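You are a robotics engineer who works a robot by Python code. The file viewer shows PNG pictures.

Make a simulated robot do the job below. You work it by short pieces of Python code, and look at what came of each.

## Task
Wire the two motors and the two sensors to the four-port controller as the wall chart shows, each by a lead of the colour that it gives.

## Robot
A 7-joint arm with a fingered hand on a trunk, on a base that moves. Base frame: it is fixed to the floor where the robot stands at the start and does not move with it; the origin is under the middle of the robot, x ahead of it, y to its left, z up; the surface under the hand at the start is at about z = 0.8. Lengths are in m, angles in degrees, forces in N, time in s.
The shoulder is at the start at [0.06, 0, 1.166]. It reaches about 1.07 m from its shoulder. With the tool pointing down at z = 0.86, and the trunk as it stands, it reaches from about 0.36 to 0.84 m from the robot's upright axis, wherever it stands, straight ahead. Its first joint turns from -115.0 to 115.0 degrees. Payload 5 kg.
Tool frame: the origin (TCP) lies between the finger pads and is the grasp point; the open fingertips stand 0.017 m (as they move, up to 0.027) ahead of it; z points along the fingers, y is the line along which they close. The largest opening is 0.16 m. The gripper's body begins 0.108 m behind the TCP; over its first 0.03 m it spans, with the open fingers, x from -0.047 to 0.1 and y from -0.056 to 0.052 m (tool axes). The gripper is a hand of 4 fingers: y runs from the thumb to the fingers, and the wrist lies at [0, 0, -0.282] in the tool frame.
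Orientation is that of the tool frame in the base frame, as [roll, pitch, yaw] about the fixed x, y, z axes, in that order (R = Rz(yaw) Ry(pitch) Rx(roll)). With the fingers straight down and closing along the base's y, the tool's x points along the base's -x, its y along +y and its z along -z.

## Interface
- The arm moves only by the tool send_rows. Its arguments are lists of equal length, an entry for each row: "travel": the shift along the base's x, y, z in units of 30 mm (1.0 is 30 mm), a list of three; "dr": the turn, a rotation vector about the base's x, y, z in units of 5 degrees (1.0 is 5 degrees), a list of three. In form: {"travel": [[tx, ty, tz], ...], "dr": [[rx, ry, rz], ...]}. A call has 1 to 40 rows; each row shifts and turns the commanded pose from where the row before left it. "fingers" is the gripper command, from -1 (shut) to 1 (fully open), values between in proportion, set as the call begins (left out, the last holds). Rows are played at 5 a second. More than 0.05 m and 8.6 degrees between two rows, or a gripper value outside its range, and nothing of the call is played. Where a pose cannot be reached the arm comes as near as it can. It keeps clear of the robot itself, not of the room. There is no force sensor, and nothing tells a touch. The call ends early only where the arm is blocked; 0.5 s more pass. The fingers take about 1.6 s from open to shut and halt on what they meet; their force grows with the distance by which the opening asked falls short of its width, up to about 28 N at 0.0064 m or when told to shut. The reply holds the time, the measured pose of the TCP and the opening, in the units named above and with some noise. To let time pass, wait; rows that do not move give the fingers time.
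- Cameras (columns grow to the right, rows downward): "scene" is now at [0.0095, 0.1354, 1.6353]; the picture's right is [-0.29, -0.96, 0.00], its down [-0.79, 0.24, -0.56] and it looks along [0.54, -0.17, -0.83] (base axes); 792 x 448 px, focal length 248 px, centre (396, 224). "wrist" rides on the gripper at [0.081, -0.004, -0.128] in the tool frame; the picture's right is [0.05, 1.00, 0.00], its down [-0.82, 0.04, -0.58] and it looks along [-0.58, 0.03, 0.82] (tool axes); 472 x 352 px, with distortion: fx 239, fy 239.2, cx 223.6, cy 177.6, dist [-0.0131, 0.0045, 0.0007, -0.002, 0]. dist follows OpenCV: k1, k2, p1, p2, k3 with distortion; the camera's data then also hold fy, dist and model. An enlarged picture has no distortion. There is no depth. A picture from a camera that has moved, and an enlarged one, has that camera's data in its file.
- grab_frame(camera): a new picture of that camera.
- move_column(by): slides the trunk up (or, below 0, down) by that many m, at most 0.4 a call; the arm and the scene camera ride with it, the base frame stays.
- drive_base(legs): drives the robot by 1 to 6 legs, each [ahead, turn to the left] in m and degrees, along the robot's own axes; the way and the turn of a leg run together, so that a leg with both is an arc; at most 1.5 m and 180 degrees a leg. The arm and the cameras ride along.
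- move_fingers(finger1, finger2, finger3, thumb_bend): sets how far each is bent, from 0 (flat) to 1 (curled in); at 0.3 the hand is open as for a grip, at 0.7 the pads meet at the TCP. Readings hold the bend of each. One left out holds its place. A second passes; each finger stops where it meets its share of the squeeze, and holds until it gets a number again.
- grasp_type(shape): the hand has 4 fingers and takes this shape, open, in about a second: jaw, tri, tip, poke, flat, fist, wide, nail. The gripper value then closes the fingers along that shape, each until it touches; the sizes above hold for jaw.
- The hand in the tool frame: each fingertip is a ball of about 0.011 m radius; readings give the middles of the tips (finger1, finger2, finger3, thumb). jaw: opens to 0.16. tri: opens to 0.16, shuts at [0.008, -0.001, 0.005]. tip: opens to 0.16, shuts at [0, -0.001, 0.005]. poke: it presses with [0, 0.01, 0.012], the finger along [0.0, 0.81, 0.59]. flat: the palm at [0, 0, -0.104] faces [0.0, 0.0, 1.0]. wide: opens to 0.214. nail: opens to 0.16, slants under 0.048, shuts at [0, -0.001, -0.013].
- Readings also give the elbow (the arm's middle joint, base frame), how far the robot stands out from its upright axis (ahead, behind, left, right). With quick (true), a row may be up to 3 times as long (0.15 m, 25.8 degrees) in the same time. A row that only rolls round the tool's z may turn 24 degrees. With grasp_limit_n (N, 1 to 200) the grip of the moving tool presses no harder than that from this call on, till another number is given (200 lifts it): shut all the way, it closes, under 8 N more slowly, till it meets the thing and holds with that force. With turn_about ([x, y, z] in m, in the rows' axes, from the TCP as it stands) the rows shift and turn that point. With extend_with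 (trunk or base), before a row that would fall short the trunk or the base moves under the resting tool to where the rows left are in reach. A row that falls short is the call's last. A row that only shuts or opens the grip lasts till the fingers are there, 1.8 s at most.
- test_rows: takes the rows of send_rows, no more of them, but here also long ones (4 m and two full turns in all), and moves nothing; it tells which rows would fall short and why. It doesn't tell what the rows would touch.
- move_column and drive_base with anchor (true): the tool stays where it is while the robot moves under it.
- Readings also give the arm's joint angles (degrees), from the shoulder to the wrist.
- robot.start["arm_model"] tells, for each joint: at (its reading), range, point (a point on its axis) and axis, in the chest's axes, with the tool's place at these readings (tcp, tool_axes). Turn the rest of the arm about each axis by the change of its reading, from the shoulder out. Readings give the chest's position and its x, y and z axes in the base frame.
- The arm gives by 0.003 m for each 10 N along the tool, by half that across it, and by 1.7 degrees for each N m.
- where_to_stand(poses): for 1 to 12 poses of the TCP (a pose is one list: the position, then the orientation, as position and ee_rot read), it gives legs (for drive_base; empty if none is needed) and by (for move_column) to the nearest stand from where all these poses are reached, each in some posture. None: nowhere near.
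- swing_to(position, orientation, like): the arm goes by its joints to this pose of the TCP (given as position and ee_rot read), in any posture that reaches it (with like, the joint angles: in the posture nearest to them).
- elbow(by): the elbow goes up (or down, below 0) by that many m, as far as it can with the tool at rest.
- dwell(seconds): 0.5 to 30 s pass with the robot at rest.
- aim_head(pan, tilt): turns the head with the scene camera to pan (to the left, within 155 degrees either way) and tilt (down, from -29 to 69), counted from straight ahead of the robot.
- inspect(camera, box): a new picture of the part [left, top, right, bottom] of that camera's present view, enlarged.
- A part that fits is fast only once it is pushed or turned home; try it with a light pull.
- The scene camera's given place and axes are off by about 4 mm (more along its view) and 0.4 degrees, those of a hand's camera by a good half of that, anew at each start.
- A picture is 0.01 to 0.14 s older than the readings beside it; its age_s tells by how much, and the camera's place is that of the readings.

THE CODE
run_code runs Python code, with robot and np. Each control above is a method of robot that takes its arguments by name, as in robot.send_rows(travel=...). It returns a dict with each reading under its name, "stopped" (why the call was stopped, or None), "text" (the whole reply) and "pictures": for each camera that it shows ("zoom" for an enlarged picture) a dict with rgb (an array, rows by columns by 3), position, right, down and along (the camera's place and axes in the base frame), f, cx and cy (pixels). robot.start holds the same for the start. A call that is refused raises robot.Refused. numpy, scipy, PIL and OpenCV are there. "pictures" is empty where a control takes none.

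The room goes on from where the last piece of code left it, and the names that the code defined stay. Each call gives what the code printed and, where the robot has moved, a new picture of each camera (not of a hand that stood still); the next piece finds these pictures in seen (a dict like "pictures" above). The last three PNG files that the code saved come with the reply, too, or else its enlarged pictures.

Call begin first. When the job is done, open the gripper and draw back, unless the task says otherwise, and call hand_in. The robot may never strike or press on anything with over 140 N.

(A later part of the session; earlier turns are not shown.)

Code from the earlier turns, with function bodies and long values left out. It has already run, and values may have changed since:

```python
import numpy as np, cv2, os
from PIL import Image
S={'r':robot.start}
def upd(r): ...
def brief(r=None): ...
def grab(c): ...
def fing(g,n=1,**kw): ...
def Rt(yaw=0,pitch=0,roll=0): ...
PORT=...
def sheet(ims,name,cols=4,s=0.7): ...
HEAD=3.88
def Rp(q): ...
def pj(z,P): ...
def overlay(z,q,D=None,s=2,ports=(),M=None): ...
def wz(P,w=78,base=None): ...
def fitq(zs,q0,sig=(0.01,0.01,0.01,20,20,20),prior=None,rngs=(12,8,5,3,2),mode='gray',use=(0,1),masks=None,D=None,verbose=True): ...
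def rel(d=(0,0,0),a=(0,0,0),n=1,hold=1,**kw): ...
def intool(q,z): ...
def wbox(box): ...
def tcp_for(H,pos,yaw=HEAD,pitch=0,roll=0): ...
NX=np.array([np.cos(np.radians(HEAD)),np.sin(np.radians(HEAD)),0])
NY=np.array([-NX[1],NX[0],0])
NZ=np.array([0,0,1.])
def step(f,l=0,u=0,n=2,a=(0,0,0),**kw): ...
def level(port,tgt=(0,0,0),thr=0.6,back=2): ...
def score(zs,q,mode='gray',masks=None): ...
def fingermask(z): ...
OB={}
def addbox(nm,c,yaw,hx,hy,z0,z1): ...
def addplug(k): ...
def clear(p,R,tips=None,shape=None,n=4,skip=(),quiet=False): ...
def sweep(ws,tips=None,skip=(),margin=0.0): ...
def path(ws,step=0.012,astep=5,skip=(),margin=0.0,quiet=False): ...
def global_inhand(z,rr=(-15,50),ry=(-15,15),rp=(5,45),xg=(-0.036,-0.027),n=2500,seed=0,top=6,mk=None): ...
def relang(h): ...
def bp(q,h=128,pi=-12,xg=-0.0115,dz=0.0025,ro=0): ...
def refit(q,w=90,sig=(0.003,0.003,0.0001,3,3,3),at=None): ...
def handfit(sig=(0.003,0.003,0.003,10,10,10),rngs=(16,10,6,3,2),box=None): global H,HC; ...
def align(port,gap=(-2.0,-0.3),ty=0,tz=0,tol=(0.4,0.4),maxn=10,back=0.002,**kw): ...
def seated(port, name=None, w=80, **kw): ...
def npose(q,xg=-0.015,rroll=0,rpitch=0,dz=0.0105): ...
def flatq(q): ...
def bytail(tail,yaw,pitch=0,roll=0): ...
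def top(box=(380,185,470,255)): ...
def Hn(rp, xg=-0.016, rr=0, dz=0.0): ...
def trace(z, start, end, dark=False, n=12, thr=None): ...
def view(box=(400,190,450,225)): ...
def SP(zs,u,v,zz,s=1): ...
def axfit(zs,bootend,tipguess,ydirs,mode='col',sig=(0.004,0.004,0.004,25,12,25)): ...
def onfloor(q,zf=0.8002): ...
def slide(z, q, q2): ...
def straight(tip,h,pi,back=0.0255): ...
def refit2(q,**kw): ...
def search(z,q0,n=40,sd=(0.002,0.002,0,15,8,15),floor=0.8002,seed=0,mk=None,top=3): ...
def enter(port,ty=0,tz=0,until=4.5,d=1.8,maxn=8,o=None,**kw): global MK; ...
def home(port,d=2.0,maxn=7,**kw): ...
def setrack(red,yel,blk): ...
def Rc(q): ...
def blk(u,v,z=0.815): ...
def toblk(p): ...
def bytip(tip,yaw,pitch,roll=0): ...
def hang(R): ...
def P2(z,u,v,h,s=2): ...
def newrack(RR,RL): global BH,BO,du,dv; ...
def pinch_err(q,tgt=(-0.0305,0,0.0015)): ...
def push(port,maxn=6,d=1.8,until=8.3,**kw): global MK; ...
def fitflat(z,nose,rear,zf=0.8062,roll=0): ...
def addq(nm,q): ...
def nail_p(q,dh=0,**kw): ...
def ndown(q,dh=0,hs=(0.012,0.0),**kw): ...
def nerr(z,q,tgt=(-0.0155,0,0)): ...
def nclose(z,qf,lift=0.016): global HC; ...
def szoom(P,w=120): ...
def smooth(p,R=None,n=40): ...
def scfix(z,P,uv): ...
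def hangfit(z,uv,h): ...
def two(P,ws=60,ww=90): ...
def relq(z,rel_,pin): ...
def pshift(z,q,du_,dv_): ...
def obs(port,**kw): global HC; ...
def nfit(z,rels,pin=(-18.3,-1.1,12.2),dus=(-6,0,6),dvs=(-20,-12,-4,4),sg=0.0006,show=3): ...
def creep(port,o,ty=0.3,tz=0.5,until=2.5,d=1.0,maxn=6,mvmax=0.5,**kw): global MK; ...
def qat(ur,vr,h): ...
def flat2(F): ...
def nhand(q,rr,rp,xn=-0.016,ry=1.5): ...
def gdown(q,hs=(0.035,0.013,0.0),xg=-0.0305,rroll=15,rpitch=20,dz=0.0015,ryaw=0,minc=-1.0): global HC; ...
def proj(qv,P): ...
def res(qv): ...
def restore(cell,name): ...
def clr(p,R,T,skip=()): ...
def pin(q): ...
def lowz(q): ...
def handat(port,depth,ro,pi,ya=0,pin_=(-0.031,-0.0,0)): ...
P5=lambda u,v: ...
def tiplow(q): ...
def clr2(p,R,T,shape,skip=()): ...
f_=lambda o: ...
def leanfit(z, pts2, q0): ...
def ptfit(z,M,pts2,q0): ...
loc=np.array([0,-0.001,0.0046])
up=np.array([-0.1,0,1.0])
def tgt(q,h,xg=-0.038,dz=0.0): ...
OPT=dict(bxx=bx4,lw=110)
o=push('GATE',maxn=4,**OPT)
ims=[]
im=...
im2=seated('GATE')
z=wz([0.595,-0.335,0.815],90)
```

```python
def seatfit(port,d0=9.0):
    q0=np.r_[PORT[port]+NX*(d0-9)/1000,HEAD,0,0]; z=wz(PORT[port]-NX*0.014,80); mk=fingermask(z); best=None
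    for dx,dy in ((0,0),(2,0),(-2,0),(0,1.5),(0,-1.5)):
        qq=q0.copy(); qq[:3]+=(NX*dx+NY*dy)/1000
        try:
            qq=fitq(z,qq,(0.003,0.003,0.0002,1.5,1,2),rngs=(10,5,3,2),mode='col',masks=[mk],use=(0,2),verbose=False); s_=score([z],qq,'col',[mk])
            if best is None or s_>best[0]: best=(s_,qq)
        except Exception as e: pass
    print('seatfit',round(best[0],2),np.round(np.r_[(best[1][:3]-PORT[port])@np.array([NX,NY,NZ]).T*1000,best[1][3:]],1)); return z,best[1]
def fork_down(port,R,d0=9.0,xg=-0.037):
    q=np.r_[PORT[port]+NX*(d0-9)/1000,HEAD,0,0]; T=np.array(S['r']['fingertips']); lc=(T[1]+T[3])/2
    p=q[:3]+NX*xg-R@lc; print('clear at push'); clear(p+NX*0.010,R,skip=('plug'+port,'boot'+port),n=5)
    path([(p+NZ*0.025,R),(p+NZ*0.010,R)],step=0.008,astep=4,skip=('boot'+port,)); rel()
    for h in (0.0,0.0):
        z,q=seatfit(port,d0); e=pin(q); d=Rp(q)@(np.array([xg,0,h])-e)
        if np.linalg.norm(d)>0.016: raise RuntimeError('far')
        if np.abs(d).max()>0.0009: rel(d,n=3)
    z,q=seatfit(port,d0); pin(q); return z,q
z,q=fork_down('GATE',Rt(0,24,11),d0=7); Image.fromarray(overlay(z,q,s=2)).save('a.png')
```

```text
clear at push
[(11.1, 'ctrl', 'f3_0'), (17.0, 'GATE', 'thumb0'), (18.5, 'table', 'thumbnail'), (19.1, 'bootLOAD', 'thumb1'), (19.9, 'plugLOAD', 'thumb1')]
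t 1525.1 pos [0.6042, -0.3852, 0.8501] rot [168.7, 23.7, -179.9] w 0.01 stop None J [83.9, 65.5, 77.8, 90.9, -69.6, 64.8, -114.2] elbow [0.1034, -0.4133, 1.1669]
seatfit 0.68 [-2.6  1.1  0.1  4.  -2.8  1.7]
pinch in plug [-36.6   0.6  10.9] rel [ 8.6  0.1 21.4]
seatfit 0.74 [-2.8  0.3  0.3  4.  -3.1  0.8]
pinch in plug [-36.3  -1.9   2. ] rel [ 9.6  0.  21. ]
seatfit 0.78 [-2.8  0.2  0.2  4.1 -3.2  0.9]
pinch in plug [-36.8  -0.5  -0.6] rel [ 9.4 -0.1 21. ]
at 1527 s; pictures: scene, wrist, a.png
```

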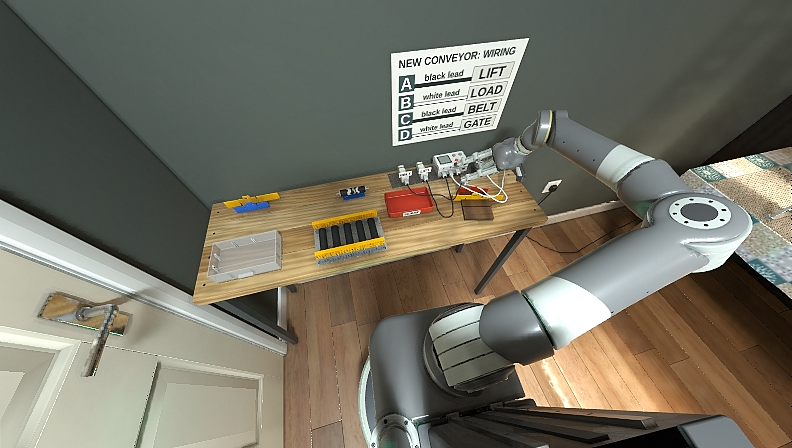

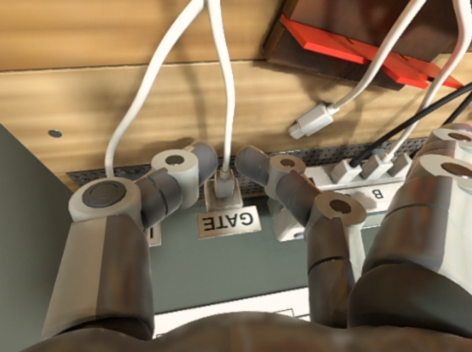

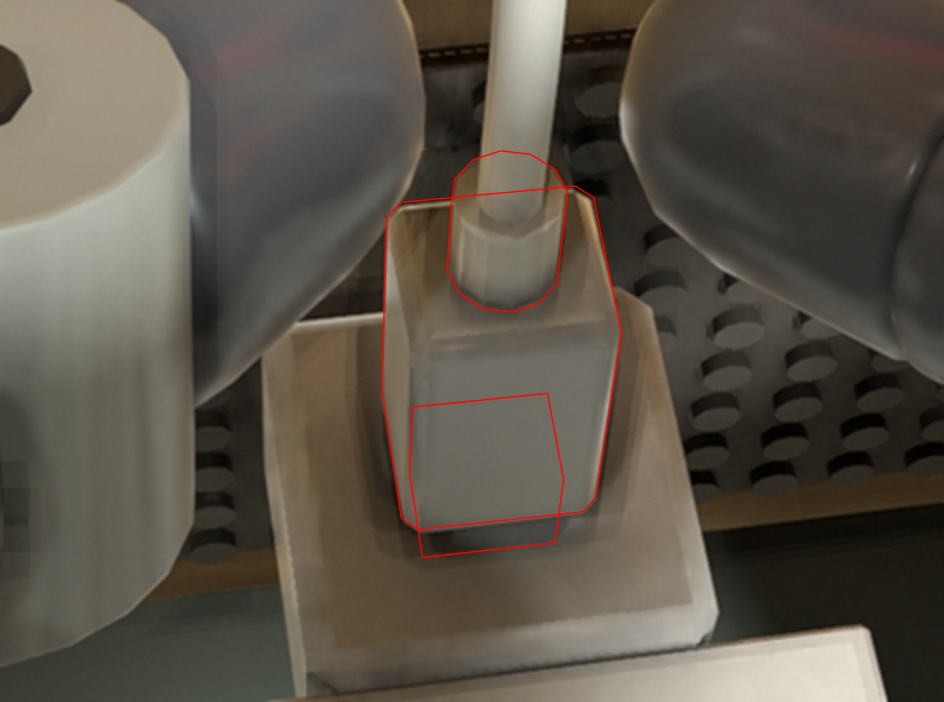

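```python
def fork_push(port,first=5.0,up=0.0,nmax=7,**kw):
    fing(-0.918,2,grasp_limit_n=14); ims=[]; step(first,0,up,n=2); hist=[]
    import io,contextlib
    for k in range(nmax):
        b=io.StringIO()
        with contextlib.redirect_stdout(b): im=seated(port,**kw)
        t=b.getvalue(); print(t.strip(),np.round(np.array(S['r']['fingertips'])[[1,3],1],4)); d=float(t.split('[')[1].split()[0]); tcp=float(t.split('tcp')[1]); hist.append((d,tcp)); ims.append(im)
        if len(hist)>=3 and hist[-1][0]>8.7 and hist[-1][1]-hist[-3][1]<1.6: break
        step(1.5,0,0,n=1)
    sheet(ims[-4:],'a.png',4,1.0); return hist
fork_push('GATE',first=5.0,up=1.0)
```

```text
g -0.918 w 0.0063 bend [0.05, 0.71, 0.04, 0.68] tips [[0.0298, 0.1191, -0.0101], [-0.0004, 0.0102, 0.0053], [-0.0296, 0.1222, -0.0125], [0.0001, -0.0148, 0.0027]]
GATE depth [7.56 0.06 0.08] score 0.94 ncc 1.0 tcp -36.4 [ 0.0112 -0.0159]
GATE depth [7.52 0.05 0.03] score 0.98 ncc 1.0 tcp -36.2 [ 0.0112 -0.0141]
GATE depth [7.59 0.07 0.02] score 0.98 ncc 0.99 tcp -33.2 [ 0.0112 -0.0141]
GATE depth [7.55 0.06 0.01] score 0.97 ncc 0.99 tcp -32.7 [ 0.0112 -0.0141]
GATE depth [7.55 0.01 0.01] score 0.99 ncc 0.99 tcp -31.6 [ 0.0112 -0.0141]
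GATE depth [7.81 0.08 0.01] score 0.97 ncc 0.99 tcp -29.7 [ 0.0112 -0.0141]
GATE depth [7.78 0.09 0.02] score 0.98 ncc 0.99 tcp -29.5 [ 0.0106 -0.0141]
at 1534 s; pictures: scene, wrist, a.png
```

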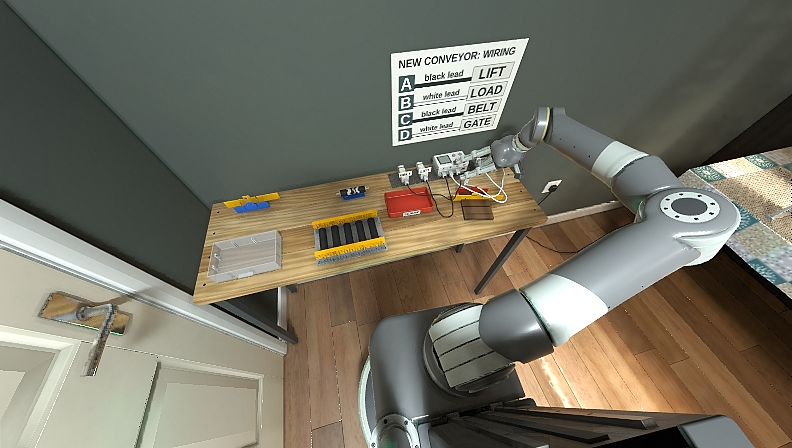

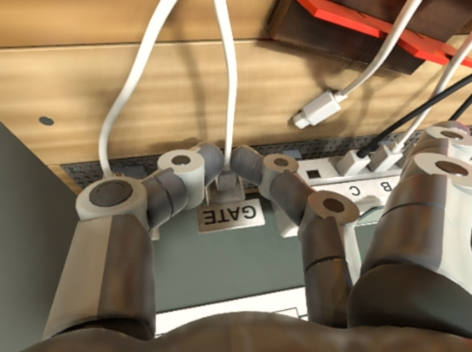

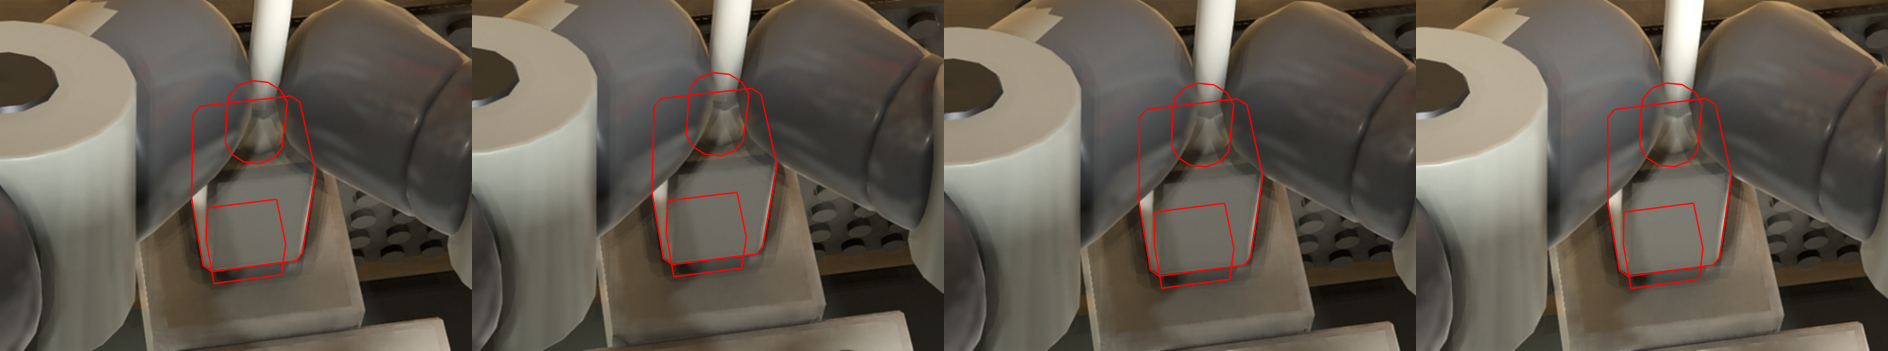

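```python
ims=[]
for k in range(4):
    ims.append(seated('GATE')); print(np.round(np.array(S['r']['fingertips'])[[1,3],1],4))
    if k<3: step(1.5,0,0,n=1)
sheet(ims,'a.png',4,1.0)
```

```text
GATE depth [8.29 0.03 0.01] score 0.99 ncc 0.99 tcp -29.1
[ 0.0118 -0.0141]
GATE depth [8.26 0.02 0.02] score 0.99 ncc 0.99 tcp -28.6
[ 0.0118 -0.0141]
GATE depth [ 8.44 -0.02  0.01] score 0.99 ncc 0.99 tcp -28.9
[ 0.0118 -0.0141]
GATE depth [ 8.65 -0.06  0.01] score 0.98 ncc 0.99 tcp -28.7
[ 0.0118 -0.0141]
at 1535 s; pictures: scene, wrist, a.png
```

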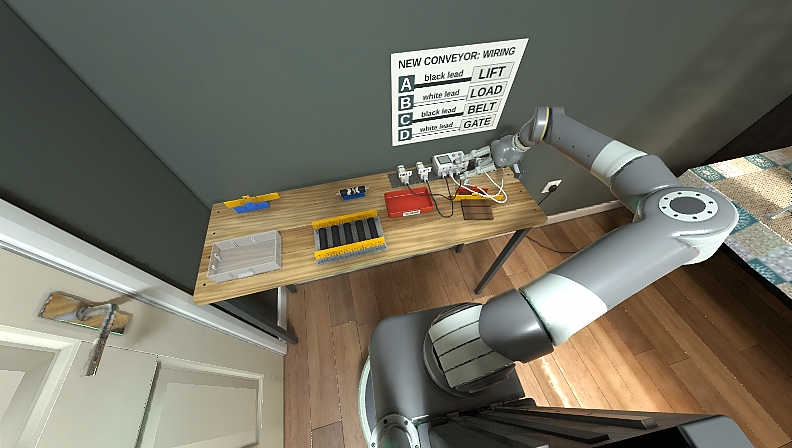

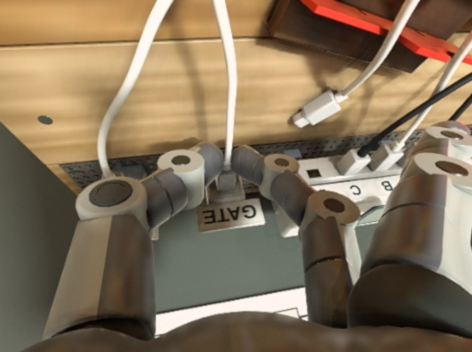

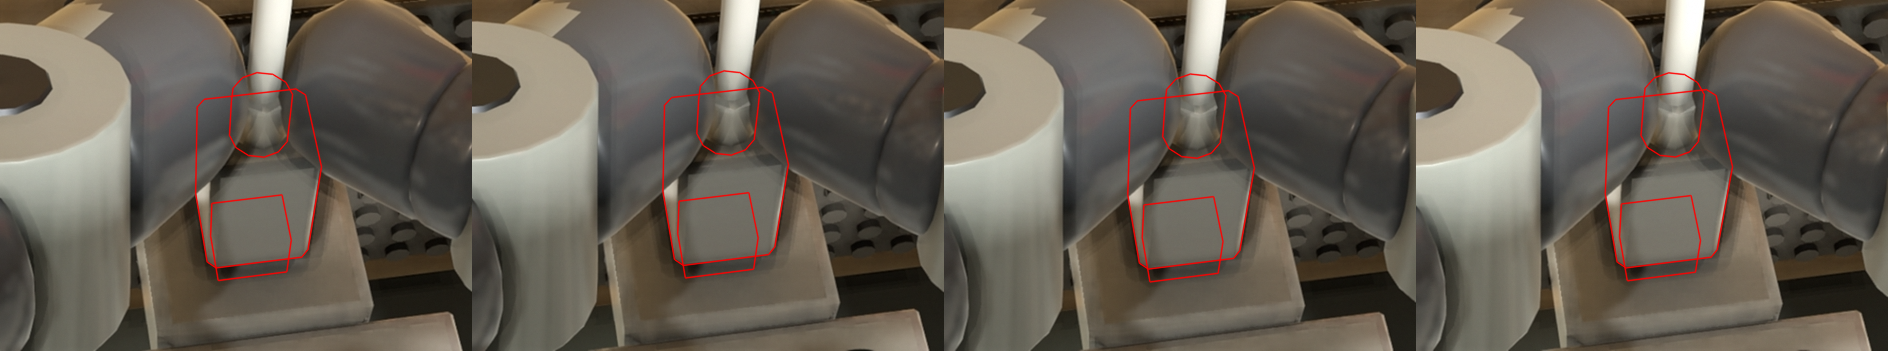

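```python
step(-7,n=3); fing(-0.87,1,grasp_limit_n=6); step(-4,0,3,n=1); rel([-0.003,0,0.03],n=3)
def topview(ports,h=0.068,dx=0.004):
    P=np.mean([PORT[k] for k in ports],0)+NX*dx+NZ*h; R=Rt(4,0,0)
    if clear(P,R,quiet=True)<5: raise RuntimeError('tight')
    path([(P,R)],step=0.012,astep=4); rel()
    return [seated(k,ysel={'A':(-0.04,0.012),'B':(-0.018,0.021),'C':(-0.018,0.021),'D':(-0.012,0.04)}.get(k),w=70) for k in ports]
rel([0,0,0.03],n=2); fing(-0.3,1)
ims=topview(['GATE'],h=0.07); ims.append(seated('LOAD',w=70)); ims.append(wz(PORT['GATE']-NX*0.005,50)['rgb']); sheet(ims,'a.png',3,1.3)
```

```text
g -0.87 w 0.01 bend [0.01, 0.67, 0.02, 0.67] tips [[0.0308, 0.1249, -0.0153], [0.0001, 0.0168, 0.0072], [-0.0299, 0.1245, -0.0149], [-0.0001, -0.0189, 0.004]]
g -0.3 w 0.0537 bend [0.01, 0.56, 0.02, 0.57] tips [[0.0308, 0.1249, -0.0153], [0.0006, 0.038, 0.007], [-0.0298, 0.1254, -0.0154], [0.0005, -0.0406, 0.0054]]
t 1542.5 pos [0.6478, -0.3839, 0.9067] rot [-179.9, 0.3, -175.9] w 0.0535 stop None J [53.1, 57.6, 58.9, 59.9, -77.7, 100.6, -131.0] elbow [0.2557, -0.3154, 1.2048]
GATE depth [ 9.33 -0.01  0.07] score 0.91 ncc 0.99 tcp 2.2
LOAD depth [8.99 0.08 0.02] score 0.88 ncc 1.0 tcp 2.3
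at 1543 s; pictures: scene, wrist, a.png
```

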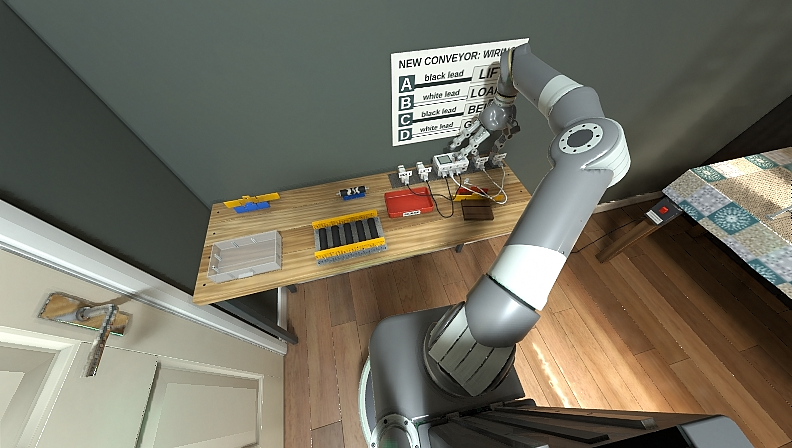

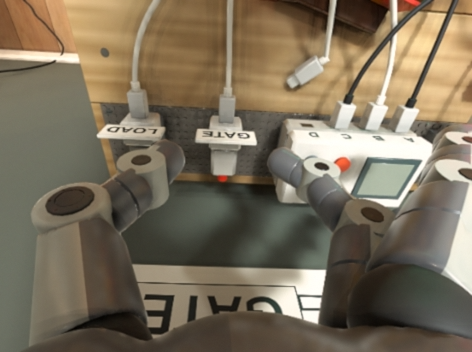

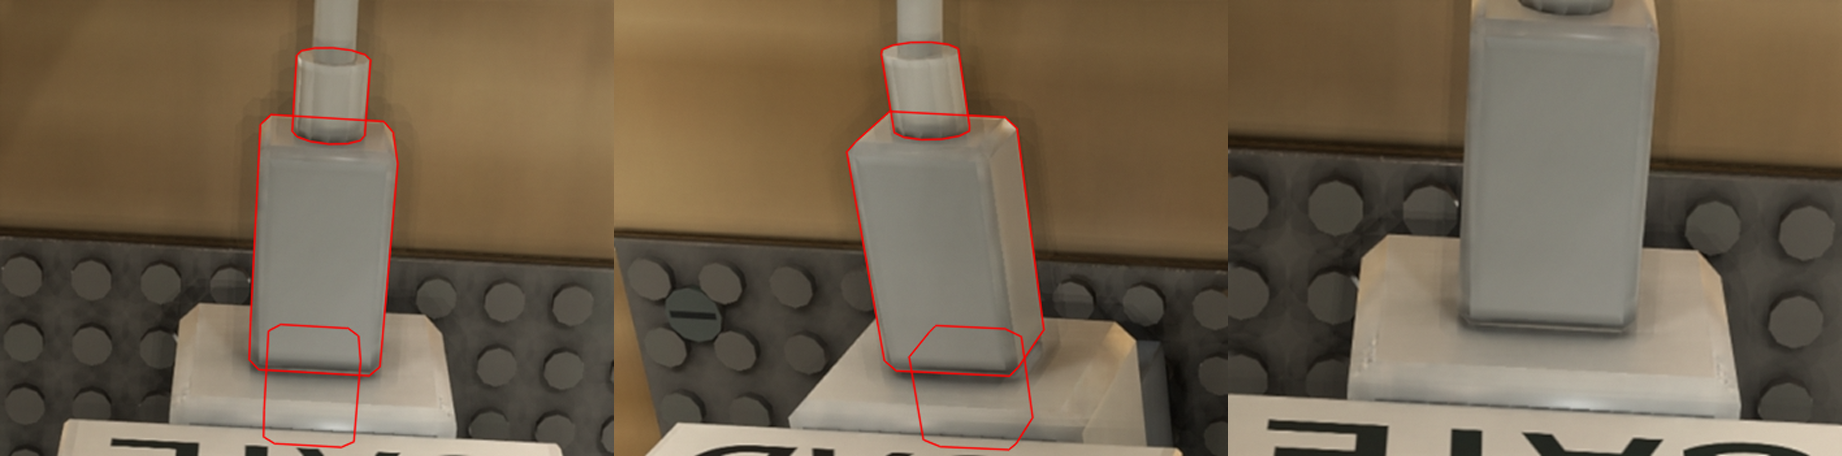

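```python
path([(np.array([0.60,-0.36,0.90]),Rt(4,0,0))],step=0.012); rel()
base=grab('wrist'); zb=wz([0.595,-0.325,0.808],80,base); zw=wz([0.55,-0.34,0.825],170,base)
sheet([cv2.resize(zb['rgb'],None,fx=2,fy=2),cv2.resize(zw['rgb'],None,fx=2,fy=2)],'a.png',2,1.0)
zs=szoom([0.54,-0.35,0.83],66); Image.fromarray(zs['rgb']).resize((1584,896),Image.BICUBIC).save('b.png'); print(pj(zs,[PORT['C']-NX*0.029,PORT['GATE']-NX*0.029])*2)
```

```text
t 1544.5 pos [0.5991, -0.3588, 0.9003] rot [-179.8, -0.1, -176.4] w 0.0535 stop None J [62.4, 53.3, 64.9, 76.5, -76.3, 94.6, -121.4] elbow [0.2087, -0.3344, 1.2321]
[[239.0662 150.9164]
 [835.2565  35.9825]]
at 1545 s; pictures: scene, wrist, a.png, b.png
```

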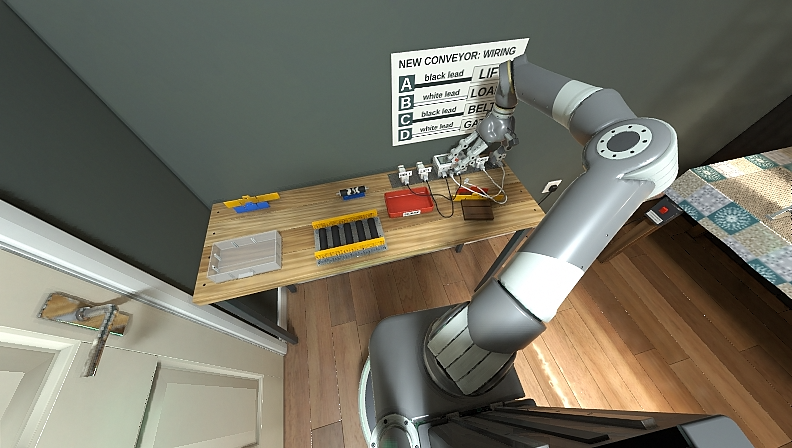

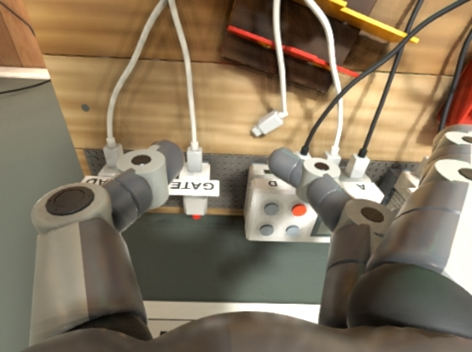

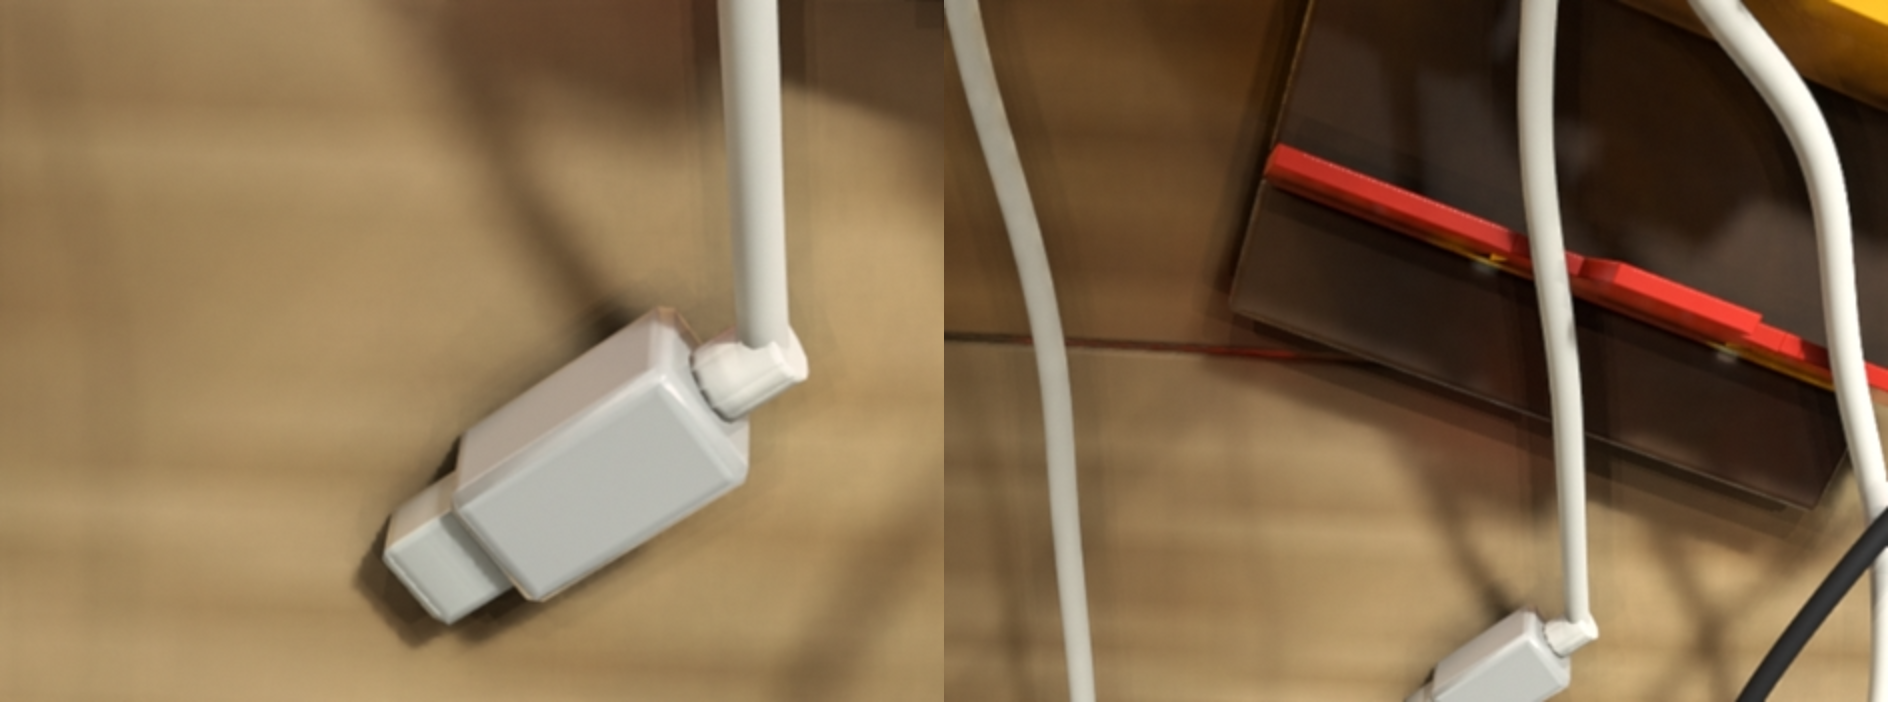

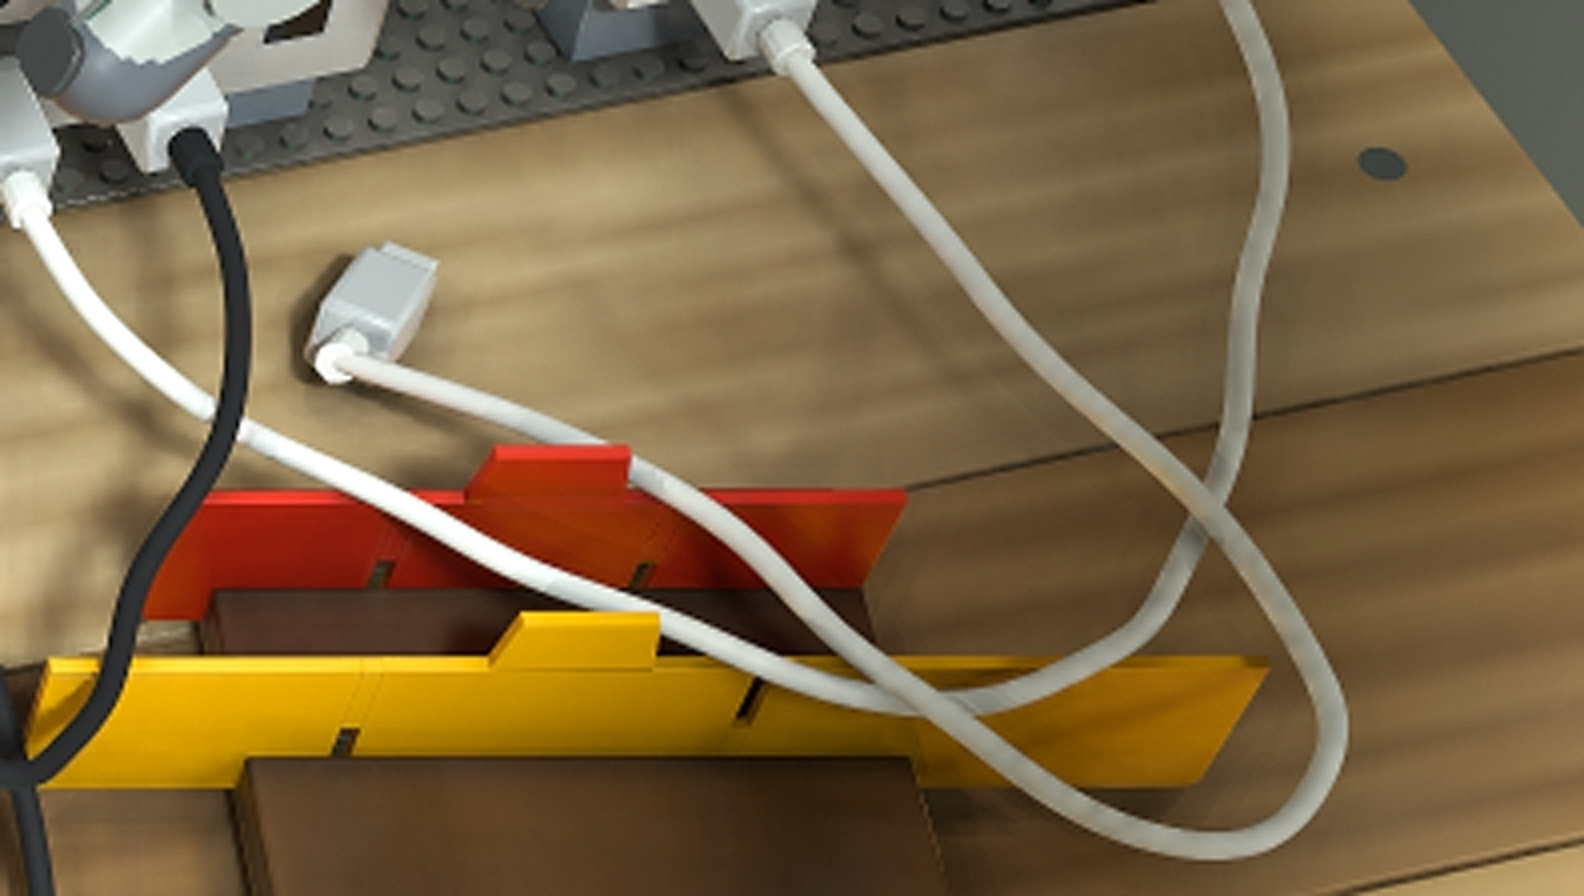

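```python
import inspect as _i
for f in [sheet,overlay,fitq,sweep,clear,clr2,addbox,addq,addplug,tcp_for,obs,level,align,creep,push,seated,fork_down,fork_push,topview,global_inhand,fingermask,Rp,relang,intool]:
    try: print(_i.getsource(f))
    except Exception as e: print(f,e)
print(OB.keys()); print(loc,up)
brief()
```

```text
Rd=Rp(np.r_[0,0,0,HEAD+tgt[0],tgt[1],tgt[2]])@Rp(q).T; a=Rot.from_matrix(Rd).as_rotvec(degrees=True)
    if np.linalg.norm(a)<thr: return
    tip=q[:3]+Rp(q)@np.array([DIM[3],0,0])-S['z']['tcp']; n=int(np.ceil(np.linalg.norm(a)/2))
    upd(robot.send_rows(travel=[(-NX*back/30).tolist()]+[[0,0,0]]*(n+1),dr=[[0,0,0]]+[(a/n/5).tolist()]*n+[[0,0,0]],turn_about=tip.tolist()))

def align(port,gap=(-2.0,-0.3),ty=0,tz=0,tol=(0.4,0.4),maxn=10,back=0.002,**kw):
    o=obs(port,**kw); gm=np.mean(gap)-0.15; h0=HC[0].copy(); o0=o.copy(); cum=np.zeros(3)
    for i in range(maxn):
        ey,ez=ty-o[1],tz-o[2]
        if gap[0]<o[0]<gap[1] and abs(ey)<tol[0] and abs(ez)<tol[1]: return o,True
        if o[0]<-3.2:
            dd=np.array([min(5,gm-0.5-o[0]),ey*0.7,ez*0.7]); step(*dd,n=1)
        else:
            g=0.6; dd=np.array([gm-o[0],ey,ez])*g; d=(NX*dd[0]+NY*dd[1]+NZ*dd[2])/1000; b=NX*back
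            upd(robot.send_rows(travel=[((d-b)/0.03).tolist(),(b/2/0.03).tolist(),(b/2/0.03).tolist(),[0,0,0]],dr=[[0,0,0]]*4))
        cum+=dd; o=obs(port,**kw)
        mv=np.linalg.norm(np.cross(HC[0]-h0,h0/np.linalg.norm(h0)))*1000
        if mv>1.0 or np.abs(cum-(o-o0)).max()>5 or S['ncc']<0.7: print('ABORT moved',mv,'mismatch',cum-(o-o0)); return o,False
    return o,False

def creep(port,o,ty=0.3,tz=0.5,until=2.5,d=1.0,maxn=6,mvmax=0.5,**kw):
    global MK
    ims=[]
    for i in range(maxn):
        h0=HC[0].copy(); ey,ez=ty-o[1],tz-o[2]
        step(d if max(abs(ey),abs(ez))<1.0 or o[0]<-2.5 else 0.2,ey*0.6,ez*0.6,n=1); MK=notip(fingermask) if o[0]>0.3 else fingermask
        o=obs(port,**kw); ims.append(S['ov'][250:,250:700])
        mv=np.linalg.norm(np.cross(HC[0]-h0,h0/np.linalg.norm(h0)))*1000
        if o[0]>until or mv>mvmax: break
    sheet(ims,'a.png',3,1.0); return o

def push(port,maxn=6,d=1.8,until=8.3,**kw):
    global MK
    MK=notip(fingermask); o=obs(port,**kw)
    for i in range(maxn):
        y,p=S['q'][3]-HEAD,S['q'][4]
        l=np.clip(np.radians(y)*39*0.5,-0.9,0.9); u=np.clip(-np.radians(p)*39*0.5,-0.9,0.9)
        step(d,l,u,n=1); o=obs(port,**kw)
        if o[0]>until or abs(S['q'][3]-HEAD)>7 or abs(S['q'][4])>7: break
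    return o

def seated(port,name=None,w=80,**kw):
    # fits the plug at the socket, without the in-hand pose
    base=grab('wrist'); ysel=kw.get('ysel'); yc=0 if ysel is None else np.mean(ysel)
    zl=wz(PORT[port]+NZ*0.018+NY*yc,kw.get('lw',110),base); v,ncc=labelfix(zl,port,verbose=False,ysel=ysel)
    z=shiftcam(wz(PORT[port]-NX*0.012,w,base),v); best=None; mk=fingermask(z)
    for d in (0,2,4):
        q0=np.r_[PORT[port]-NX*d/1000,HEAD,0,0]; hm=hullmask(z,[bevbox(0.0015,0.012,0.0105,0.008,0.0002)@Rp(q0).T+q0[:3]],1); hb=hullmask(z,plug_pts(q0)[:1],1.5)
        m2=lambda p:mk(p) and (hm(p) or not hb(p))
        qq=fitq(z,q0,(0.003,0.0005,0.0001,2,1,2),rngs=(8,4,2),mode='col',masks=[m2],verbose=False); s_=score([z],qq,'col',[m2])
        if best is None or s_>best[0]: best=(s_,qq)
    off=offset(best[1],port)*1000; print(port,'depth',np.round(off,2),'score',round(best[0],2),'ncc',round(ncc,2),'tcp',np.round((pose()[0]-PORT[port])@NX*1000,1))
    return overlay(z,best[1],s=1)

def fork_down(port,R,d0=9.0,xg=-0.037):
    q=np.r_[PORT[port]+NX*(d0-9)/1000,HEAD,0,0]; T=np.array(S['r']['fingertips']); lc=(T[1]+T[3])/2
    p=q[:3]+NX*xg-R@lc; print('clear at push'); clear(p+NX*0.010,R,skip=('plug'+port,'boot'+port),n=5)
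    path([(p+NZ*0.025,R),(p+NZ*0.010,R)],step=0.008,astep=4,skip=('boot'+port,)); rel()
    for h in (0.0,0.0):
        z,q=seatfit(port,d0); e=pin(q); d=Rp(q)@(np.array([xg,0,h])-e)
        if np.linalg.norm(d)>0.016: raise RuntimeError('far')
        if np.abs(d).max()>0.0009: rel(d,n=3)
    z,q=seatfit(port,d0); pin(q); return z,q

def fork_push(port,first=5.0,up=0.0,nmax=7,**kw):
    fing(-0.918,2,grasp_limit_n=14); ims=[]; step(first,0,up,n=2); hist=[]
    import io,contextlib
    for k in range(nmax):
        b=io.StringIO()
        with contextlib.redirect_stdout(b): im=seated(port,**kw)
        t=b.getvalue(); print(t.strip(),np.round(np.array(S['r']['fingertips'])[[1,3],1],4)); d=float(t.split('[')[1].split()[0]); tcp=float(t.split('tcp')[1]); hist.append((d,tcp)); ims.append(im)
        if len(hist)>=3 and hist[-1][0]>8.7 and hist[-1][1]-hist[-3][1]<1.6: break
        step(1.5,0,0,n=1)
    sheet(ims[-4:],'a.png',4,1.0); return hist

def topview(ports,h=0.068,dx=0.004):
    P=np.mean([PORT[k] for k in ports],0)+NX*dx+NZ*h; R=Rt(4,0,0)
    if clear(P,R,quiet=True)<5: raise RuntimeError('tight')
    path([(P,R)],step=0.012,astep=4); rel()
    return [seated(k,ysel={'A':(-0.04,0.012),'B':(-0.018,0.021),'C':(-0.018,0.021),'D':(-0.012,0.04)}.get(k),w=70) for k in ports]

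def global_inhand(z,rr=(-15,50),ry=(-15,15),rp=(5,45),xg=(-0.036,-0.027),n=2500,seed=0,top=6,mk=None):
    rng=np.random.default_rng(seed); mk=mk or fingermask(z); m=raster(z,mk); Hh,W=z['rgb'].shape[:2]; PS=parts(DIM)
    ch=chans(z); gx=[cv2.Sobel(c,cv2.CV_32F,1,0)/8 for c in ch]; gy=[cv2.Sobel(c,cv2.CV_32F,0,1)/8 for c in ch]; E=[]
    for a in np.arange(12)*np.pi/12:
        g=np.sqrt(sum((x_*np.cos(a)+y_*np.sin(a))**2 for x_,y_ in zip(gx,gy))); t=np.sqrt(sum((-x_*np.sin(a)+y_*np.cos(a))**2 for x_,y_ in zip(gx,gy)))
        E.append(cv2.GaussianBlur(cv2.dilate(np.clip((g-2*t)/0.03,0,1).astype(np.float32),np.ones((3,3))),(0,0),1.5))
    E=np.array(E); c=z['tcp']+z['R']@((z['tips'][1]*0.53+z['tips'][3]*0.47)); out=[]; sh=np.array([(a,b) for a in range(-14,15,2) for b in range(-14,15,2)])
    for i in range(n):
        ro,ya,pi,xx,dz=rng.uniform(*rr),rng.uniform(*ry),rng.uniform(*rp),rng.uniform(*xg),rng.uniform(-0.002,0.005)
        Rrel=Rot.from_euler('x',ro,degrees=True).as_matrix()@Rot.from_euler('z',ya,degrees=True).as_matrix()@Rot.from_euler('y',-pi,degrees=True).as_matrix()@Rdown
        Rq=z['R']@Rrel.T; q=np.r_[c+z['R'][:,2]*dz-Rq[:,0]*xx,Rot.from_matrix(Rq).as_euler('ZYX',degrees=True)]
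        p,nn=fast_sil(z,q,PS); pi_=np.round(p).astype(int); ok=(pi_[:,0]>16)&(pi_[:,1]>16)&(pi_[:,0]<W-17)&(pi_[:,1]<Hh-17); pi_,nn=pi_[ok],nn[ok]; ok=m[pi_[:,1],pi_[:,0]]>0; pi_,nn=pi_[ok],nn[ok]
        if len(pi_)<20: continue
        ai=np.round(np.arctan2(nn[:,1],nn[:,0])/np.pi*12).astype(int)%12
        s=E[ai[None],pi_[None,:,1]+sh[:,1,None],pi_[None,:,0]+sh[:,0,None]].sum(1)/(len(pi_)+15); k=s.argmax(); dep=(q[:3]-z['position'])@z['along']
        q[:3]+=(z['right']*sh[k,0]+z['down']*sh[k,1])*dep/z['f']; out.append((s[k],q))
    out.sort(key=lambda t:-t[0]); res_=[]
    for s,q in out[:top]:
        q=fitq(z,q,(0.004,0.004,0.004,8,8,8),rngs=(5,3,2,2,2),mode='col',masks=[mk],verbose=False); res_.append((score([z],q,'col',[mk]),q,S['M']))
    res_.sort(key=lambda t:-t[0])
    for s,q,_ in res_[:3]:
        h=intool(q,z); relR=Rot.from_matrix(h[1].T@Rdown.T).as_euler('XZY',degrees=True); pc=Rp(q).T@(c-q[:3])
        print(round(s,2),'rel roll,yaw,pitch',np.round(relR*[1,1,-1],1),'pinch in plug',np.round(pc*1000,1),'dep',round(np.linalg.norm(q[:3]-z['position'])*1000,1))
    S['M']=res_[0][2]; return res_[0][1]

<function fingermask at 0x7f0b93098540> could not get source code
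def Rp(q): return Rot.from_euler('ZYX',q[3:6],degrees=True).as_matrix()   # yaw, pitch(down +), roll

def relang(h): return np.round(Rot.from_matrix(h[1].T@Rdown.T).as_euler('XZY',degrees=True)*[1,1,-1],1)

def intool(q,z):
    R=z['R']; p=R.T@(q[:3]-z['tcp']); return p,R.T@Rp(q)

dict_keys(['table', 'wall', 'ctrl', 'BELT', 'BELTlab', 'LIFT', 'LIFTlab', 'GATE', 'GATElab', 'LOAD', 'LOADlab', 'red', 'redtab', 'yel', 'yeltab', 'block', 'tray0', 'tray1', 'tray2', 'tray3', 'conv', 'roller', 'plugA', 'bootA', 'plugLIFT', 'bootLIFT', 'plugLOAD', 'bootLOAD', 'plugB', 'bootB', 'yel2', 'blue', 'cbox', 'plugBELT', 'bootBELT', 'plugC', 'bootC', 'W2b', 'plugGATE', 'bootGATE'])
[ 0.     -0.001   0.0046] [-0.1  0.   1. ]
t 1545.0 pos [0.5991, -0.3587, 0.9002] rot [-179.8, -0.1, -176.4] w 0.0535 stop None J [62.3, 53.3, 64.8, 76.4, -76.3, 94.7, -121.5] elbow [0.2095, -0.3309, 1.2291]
at 1545 s; pictures: none, as the robot has not moved
```

```python
from PIL import Image
w_=grab('wrist'); s_=grab('scene')
Image.fromarray(w_['rgb']).resize((944,704),Image.LANCZOS).save('w.png')
zb=wz(np.array([0.59,-0.325,0.808]),110)
zs=szoom([0.56,-0.34,0.81],130)
Image.fromarray(zb['rgb']).resize((zb['rgb'].shape[1]*2,zb['rgb'].shape[0]*2),Image.LANCZOS).save('zb.png')
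Image.fromarray(zs['rgb']).resize((zs['rgb'].shape[1]*2,zs['rgb'].shape[0]*2),Image.LANCZOS).save('zs.png')
print(zb['rgb'].shape,zs['rgb'].shape)
```

```text
(351, 472, 3) (448, 792, 3)
at 1545 s; pictures: w.png, zb.png, zs.png
```

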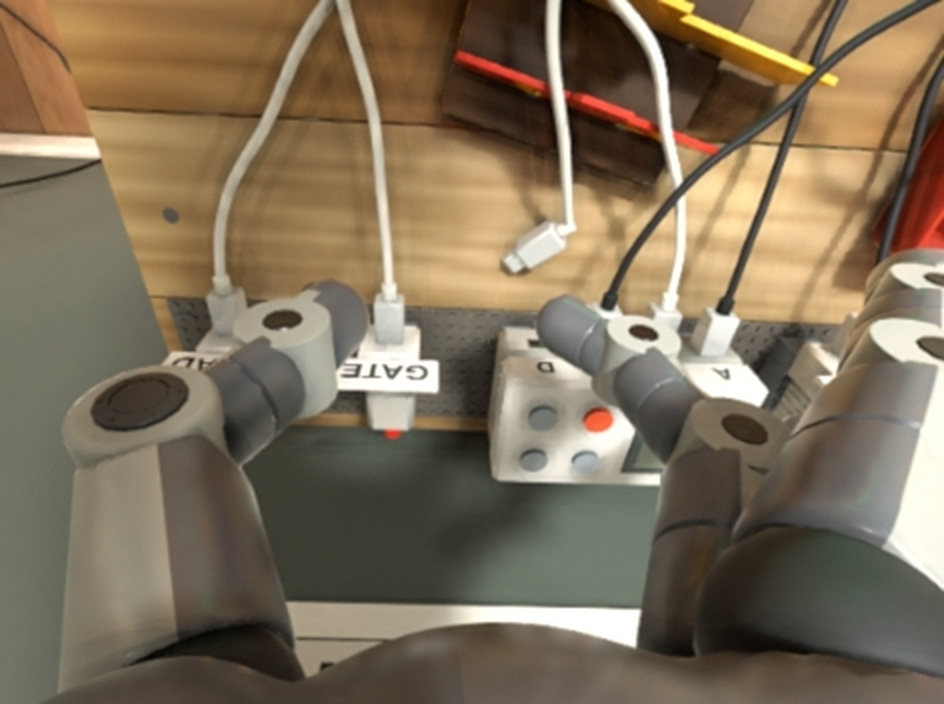

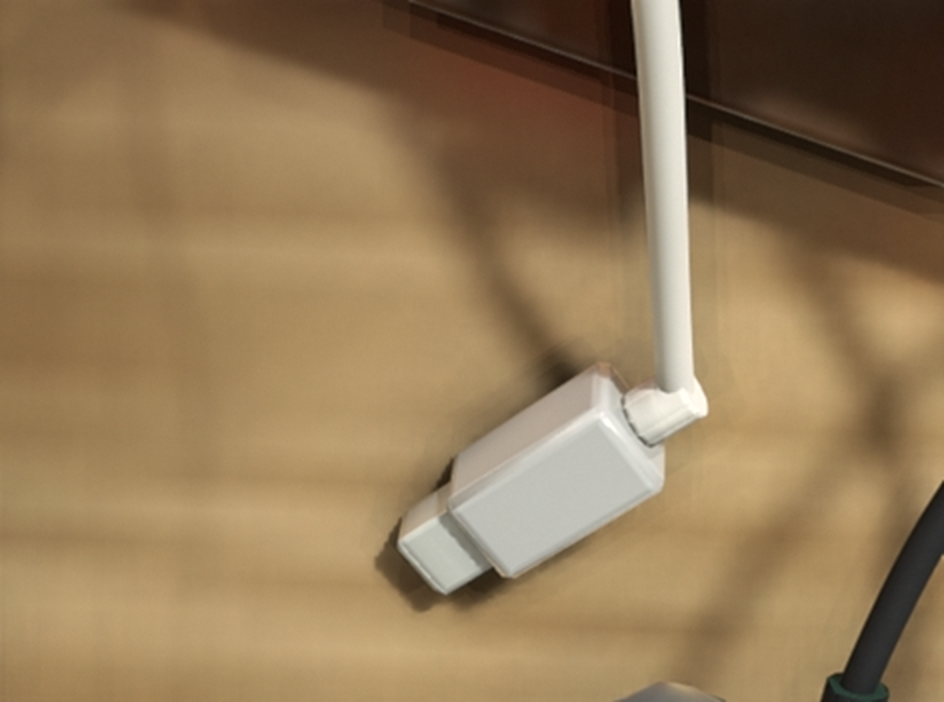

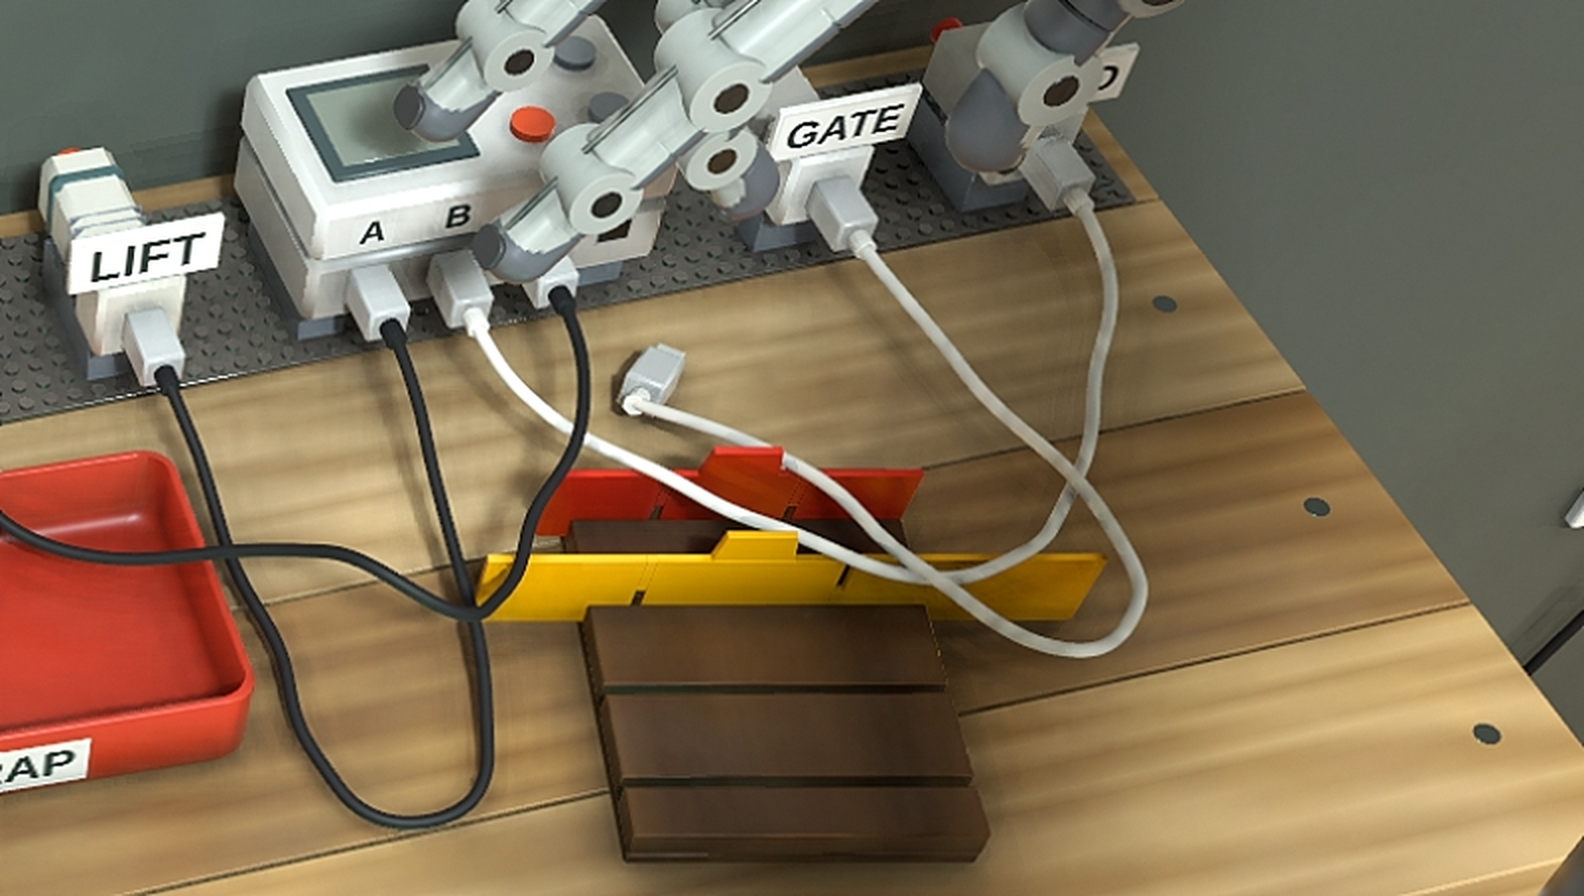

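```python
q=leanfit(zb,[(600,365),(603,412),(662,480),(455,462),(450,508),(510,578)],np.r_[0.60,-0.33,0.806,-40,5,0])
print(np.round(q,4))
sheet([overlay(zb,q,s=2)],'a.png',1,1.0)
```

```text
q [ 0.6089 -0.3207  0.8053] [-41.5  14.5   0.8] n 102 med 0.04 sd [0.13 0.08 0.29] [0.4 0.9 0.9]
tail [ 0.5879 -0.3021  0.8126] low 0.7996
[  0.6089  -0.3207   0.8053 -41.4587  14.4862   0.7733]
at 1545 s; pictures: a.png
```

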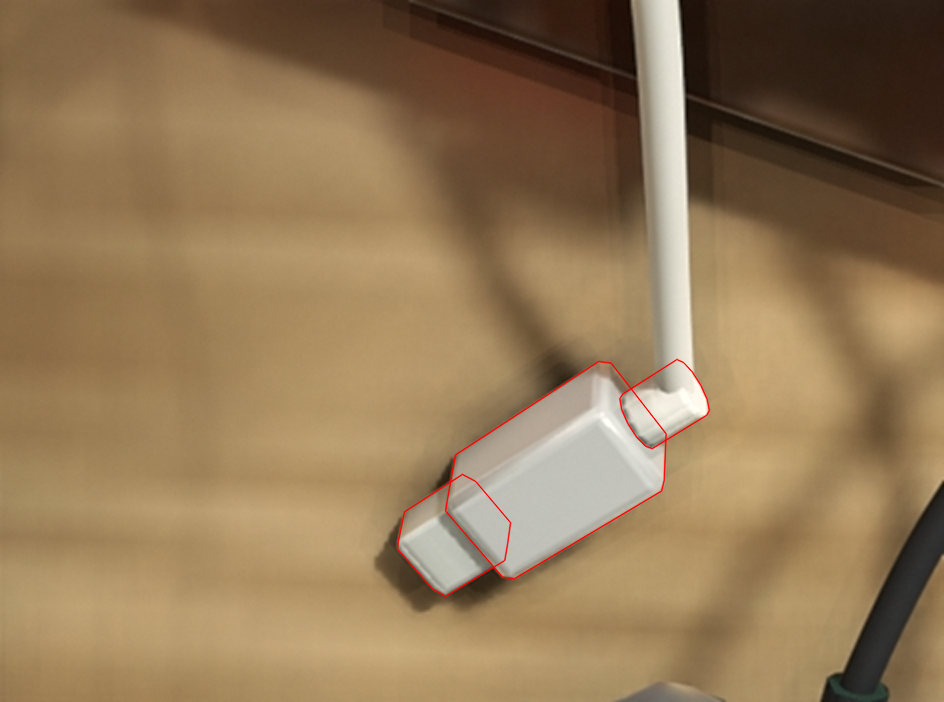

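```python
OB.pop('W2b',None); addq('W2b',q); qW=q.copy()
for k in ['red','redtab','yel','yeltab','yel2','blue','cbox','block']: print(k,np.round(OB[k][0],3),np.round(OB[k][2],3))
path([(np.array([0.55,-0.385,0.90]),Rt(4,0,0))],step=0.015); rel()
w1=grab('wrist'); z1=wbox((0,0,472,352))
Image.fromarray(z1['rgb']).resize((944,704),Image.LANCZOS).save('w.png')
path([(np.array([0.55,-0.345,0.90]),Rt(4,0,0))],step=0.015); rel()
z2=wbox((0,0,472,352))
Image.fromarray(z2['rgb']).resize((944,704),Image.LANCZOS).save('w2.png')
brief()
```

```text
red [ 0.541 -0.315  0.818] [0.056 0.002 0.018]
redtab [ 0.541 -0.315  0.824] [0.012 0.002 0.023]
yel [ 0.504 -0.321  0.818] [0.094 0.002 0.018]
yeltab [ 0.504 -0.325  0.824] [0.012 0.002 0.023]
yel2 [0.644 0.473 0.824] [0.088 0.002 0.024]
blue [0.609 0.474 0.824] [0.056 0.002 0.024]
cbox [0.418 0.452 0.822] [0.055 0.085 0.022]
block [ 0.488 -0.304  0.807] [0.07  0.05  0.007]
t 1546.4 pos [0.5491, -0.3857, 0.8985] rot [179.8, -0.3, -175.8] w 0.0535 stop None J [70.9, 50.5, 66.4, 83.6, -73.7, 91.4, -123.3] elbow [0.162, -0.3458, 1.2496]
t 1547.9 pos [0.5508, -0.3453, 0.9004] rot [-179.5, 0.1, -176.0] w 0.0535 stop None J [70.7, 49.0, 69.0, 88.6, -73.7, 89.5, -117.0] elbow [0.1625, -0.3406, 1.2571]
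t 1548.4 pos [0.5508, -0.3453, 0.9004] rot [-179.6, 0.1, -175.9] w 0.0535 stop None J [70.8, 49.1, 69.0, 88.5, -73.6, 89.5, -117.1] elbow [0.1606, -0.3367, 1.2583]
at 1548 s; pictures: scene, wrist, w.png, w2.png
```

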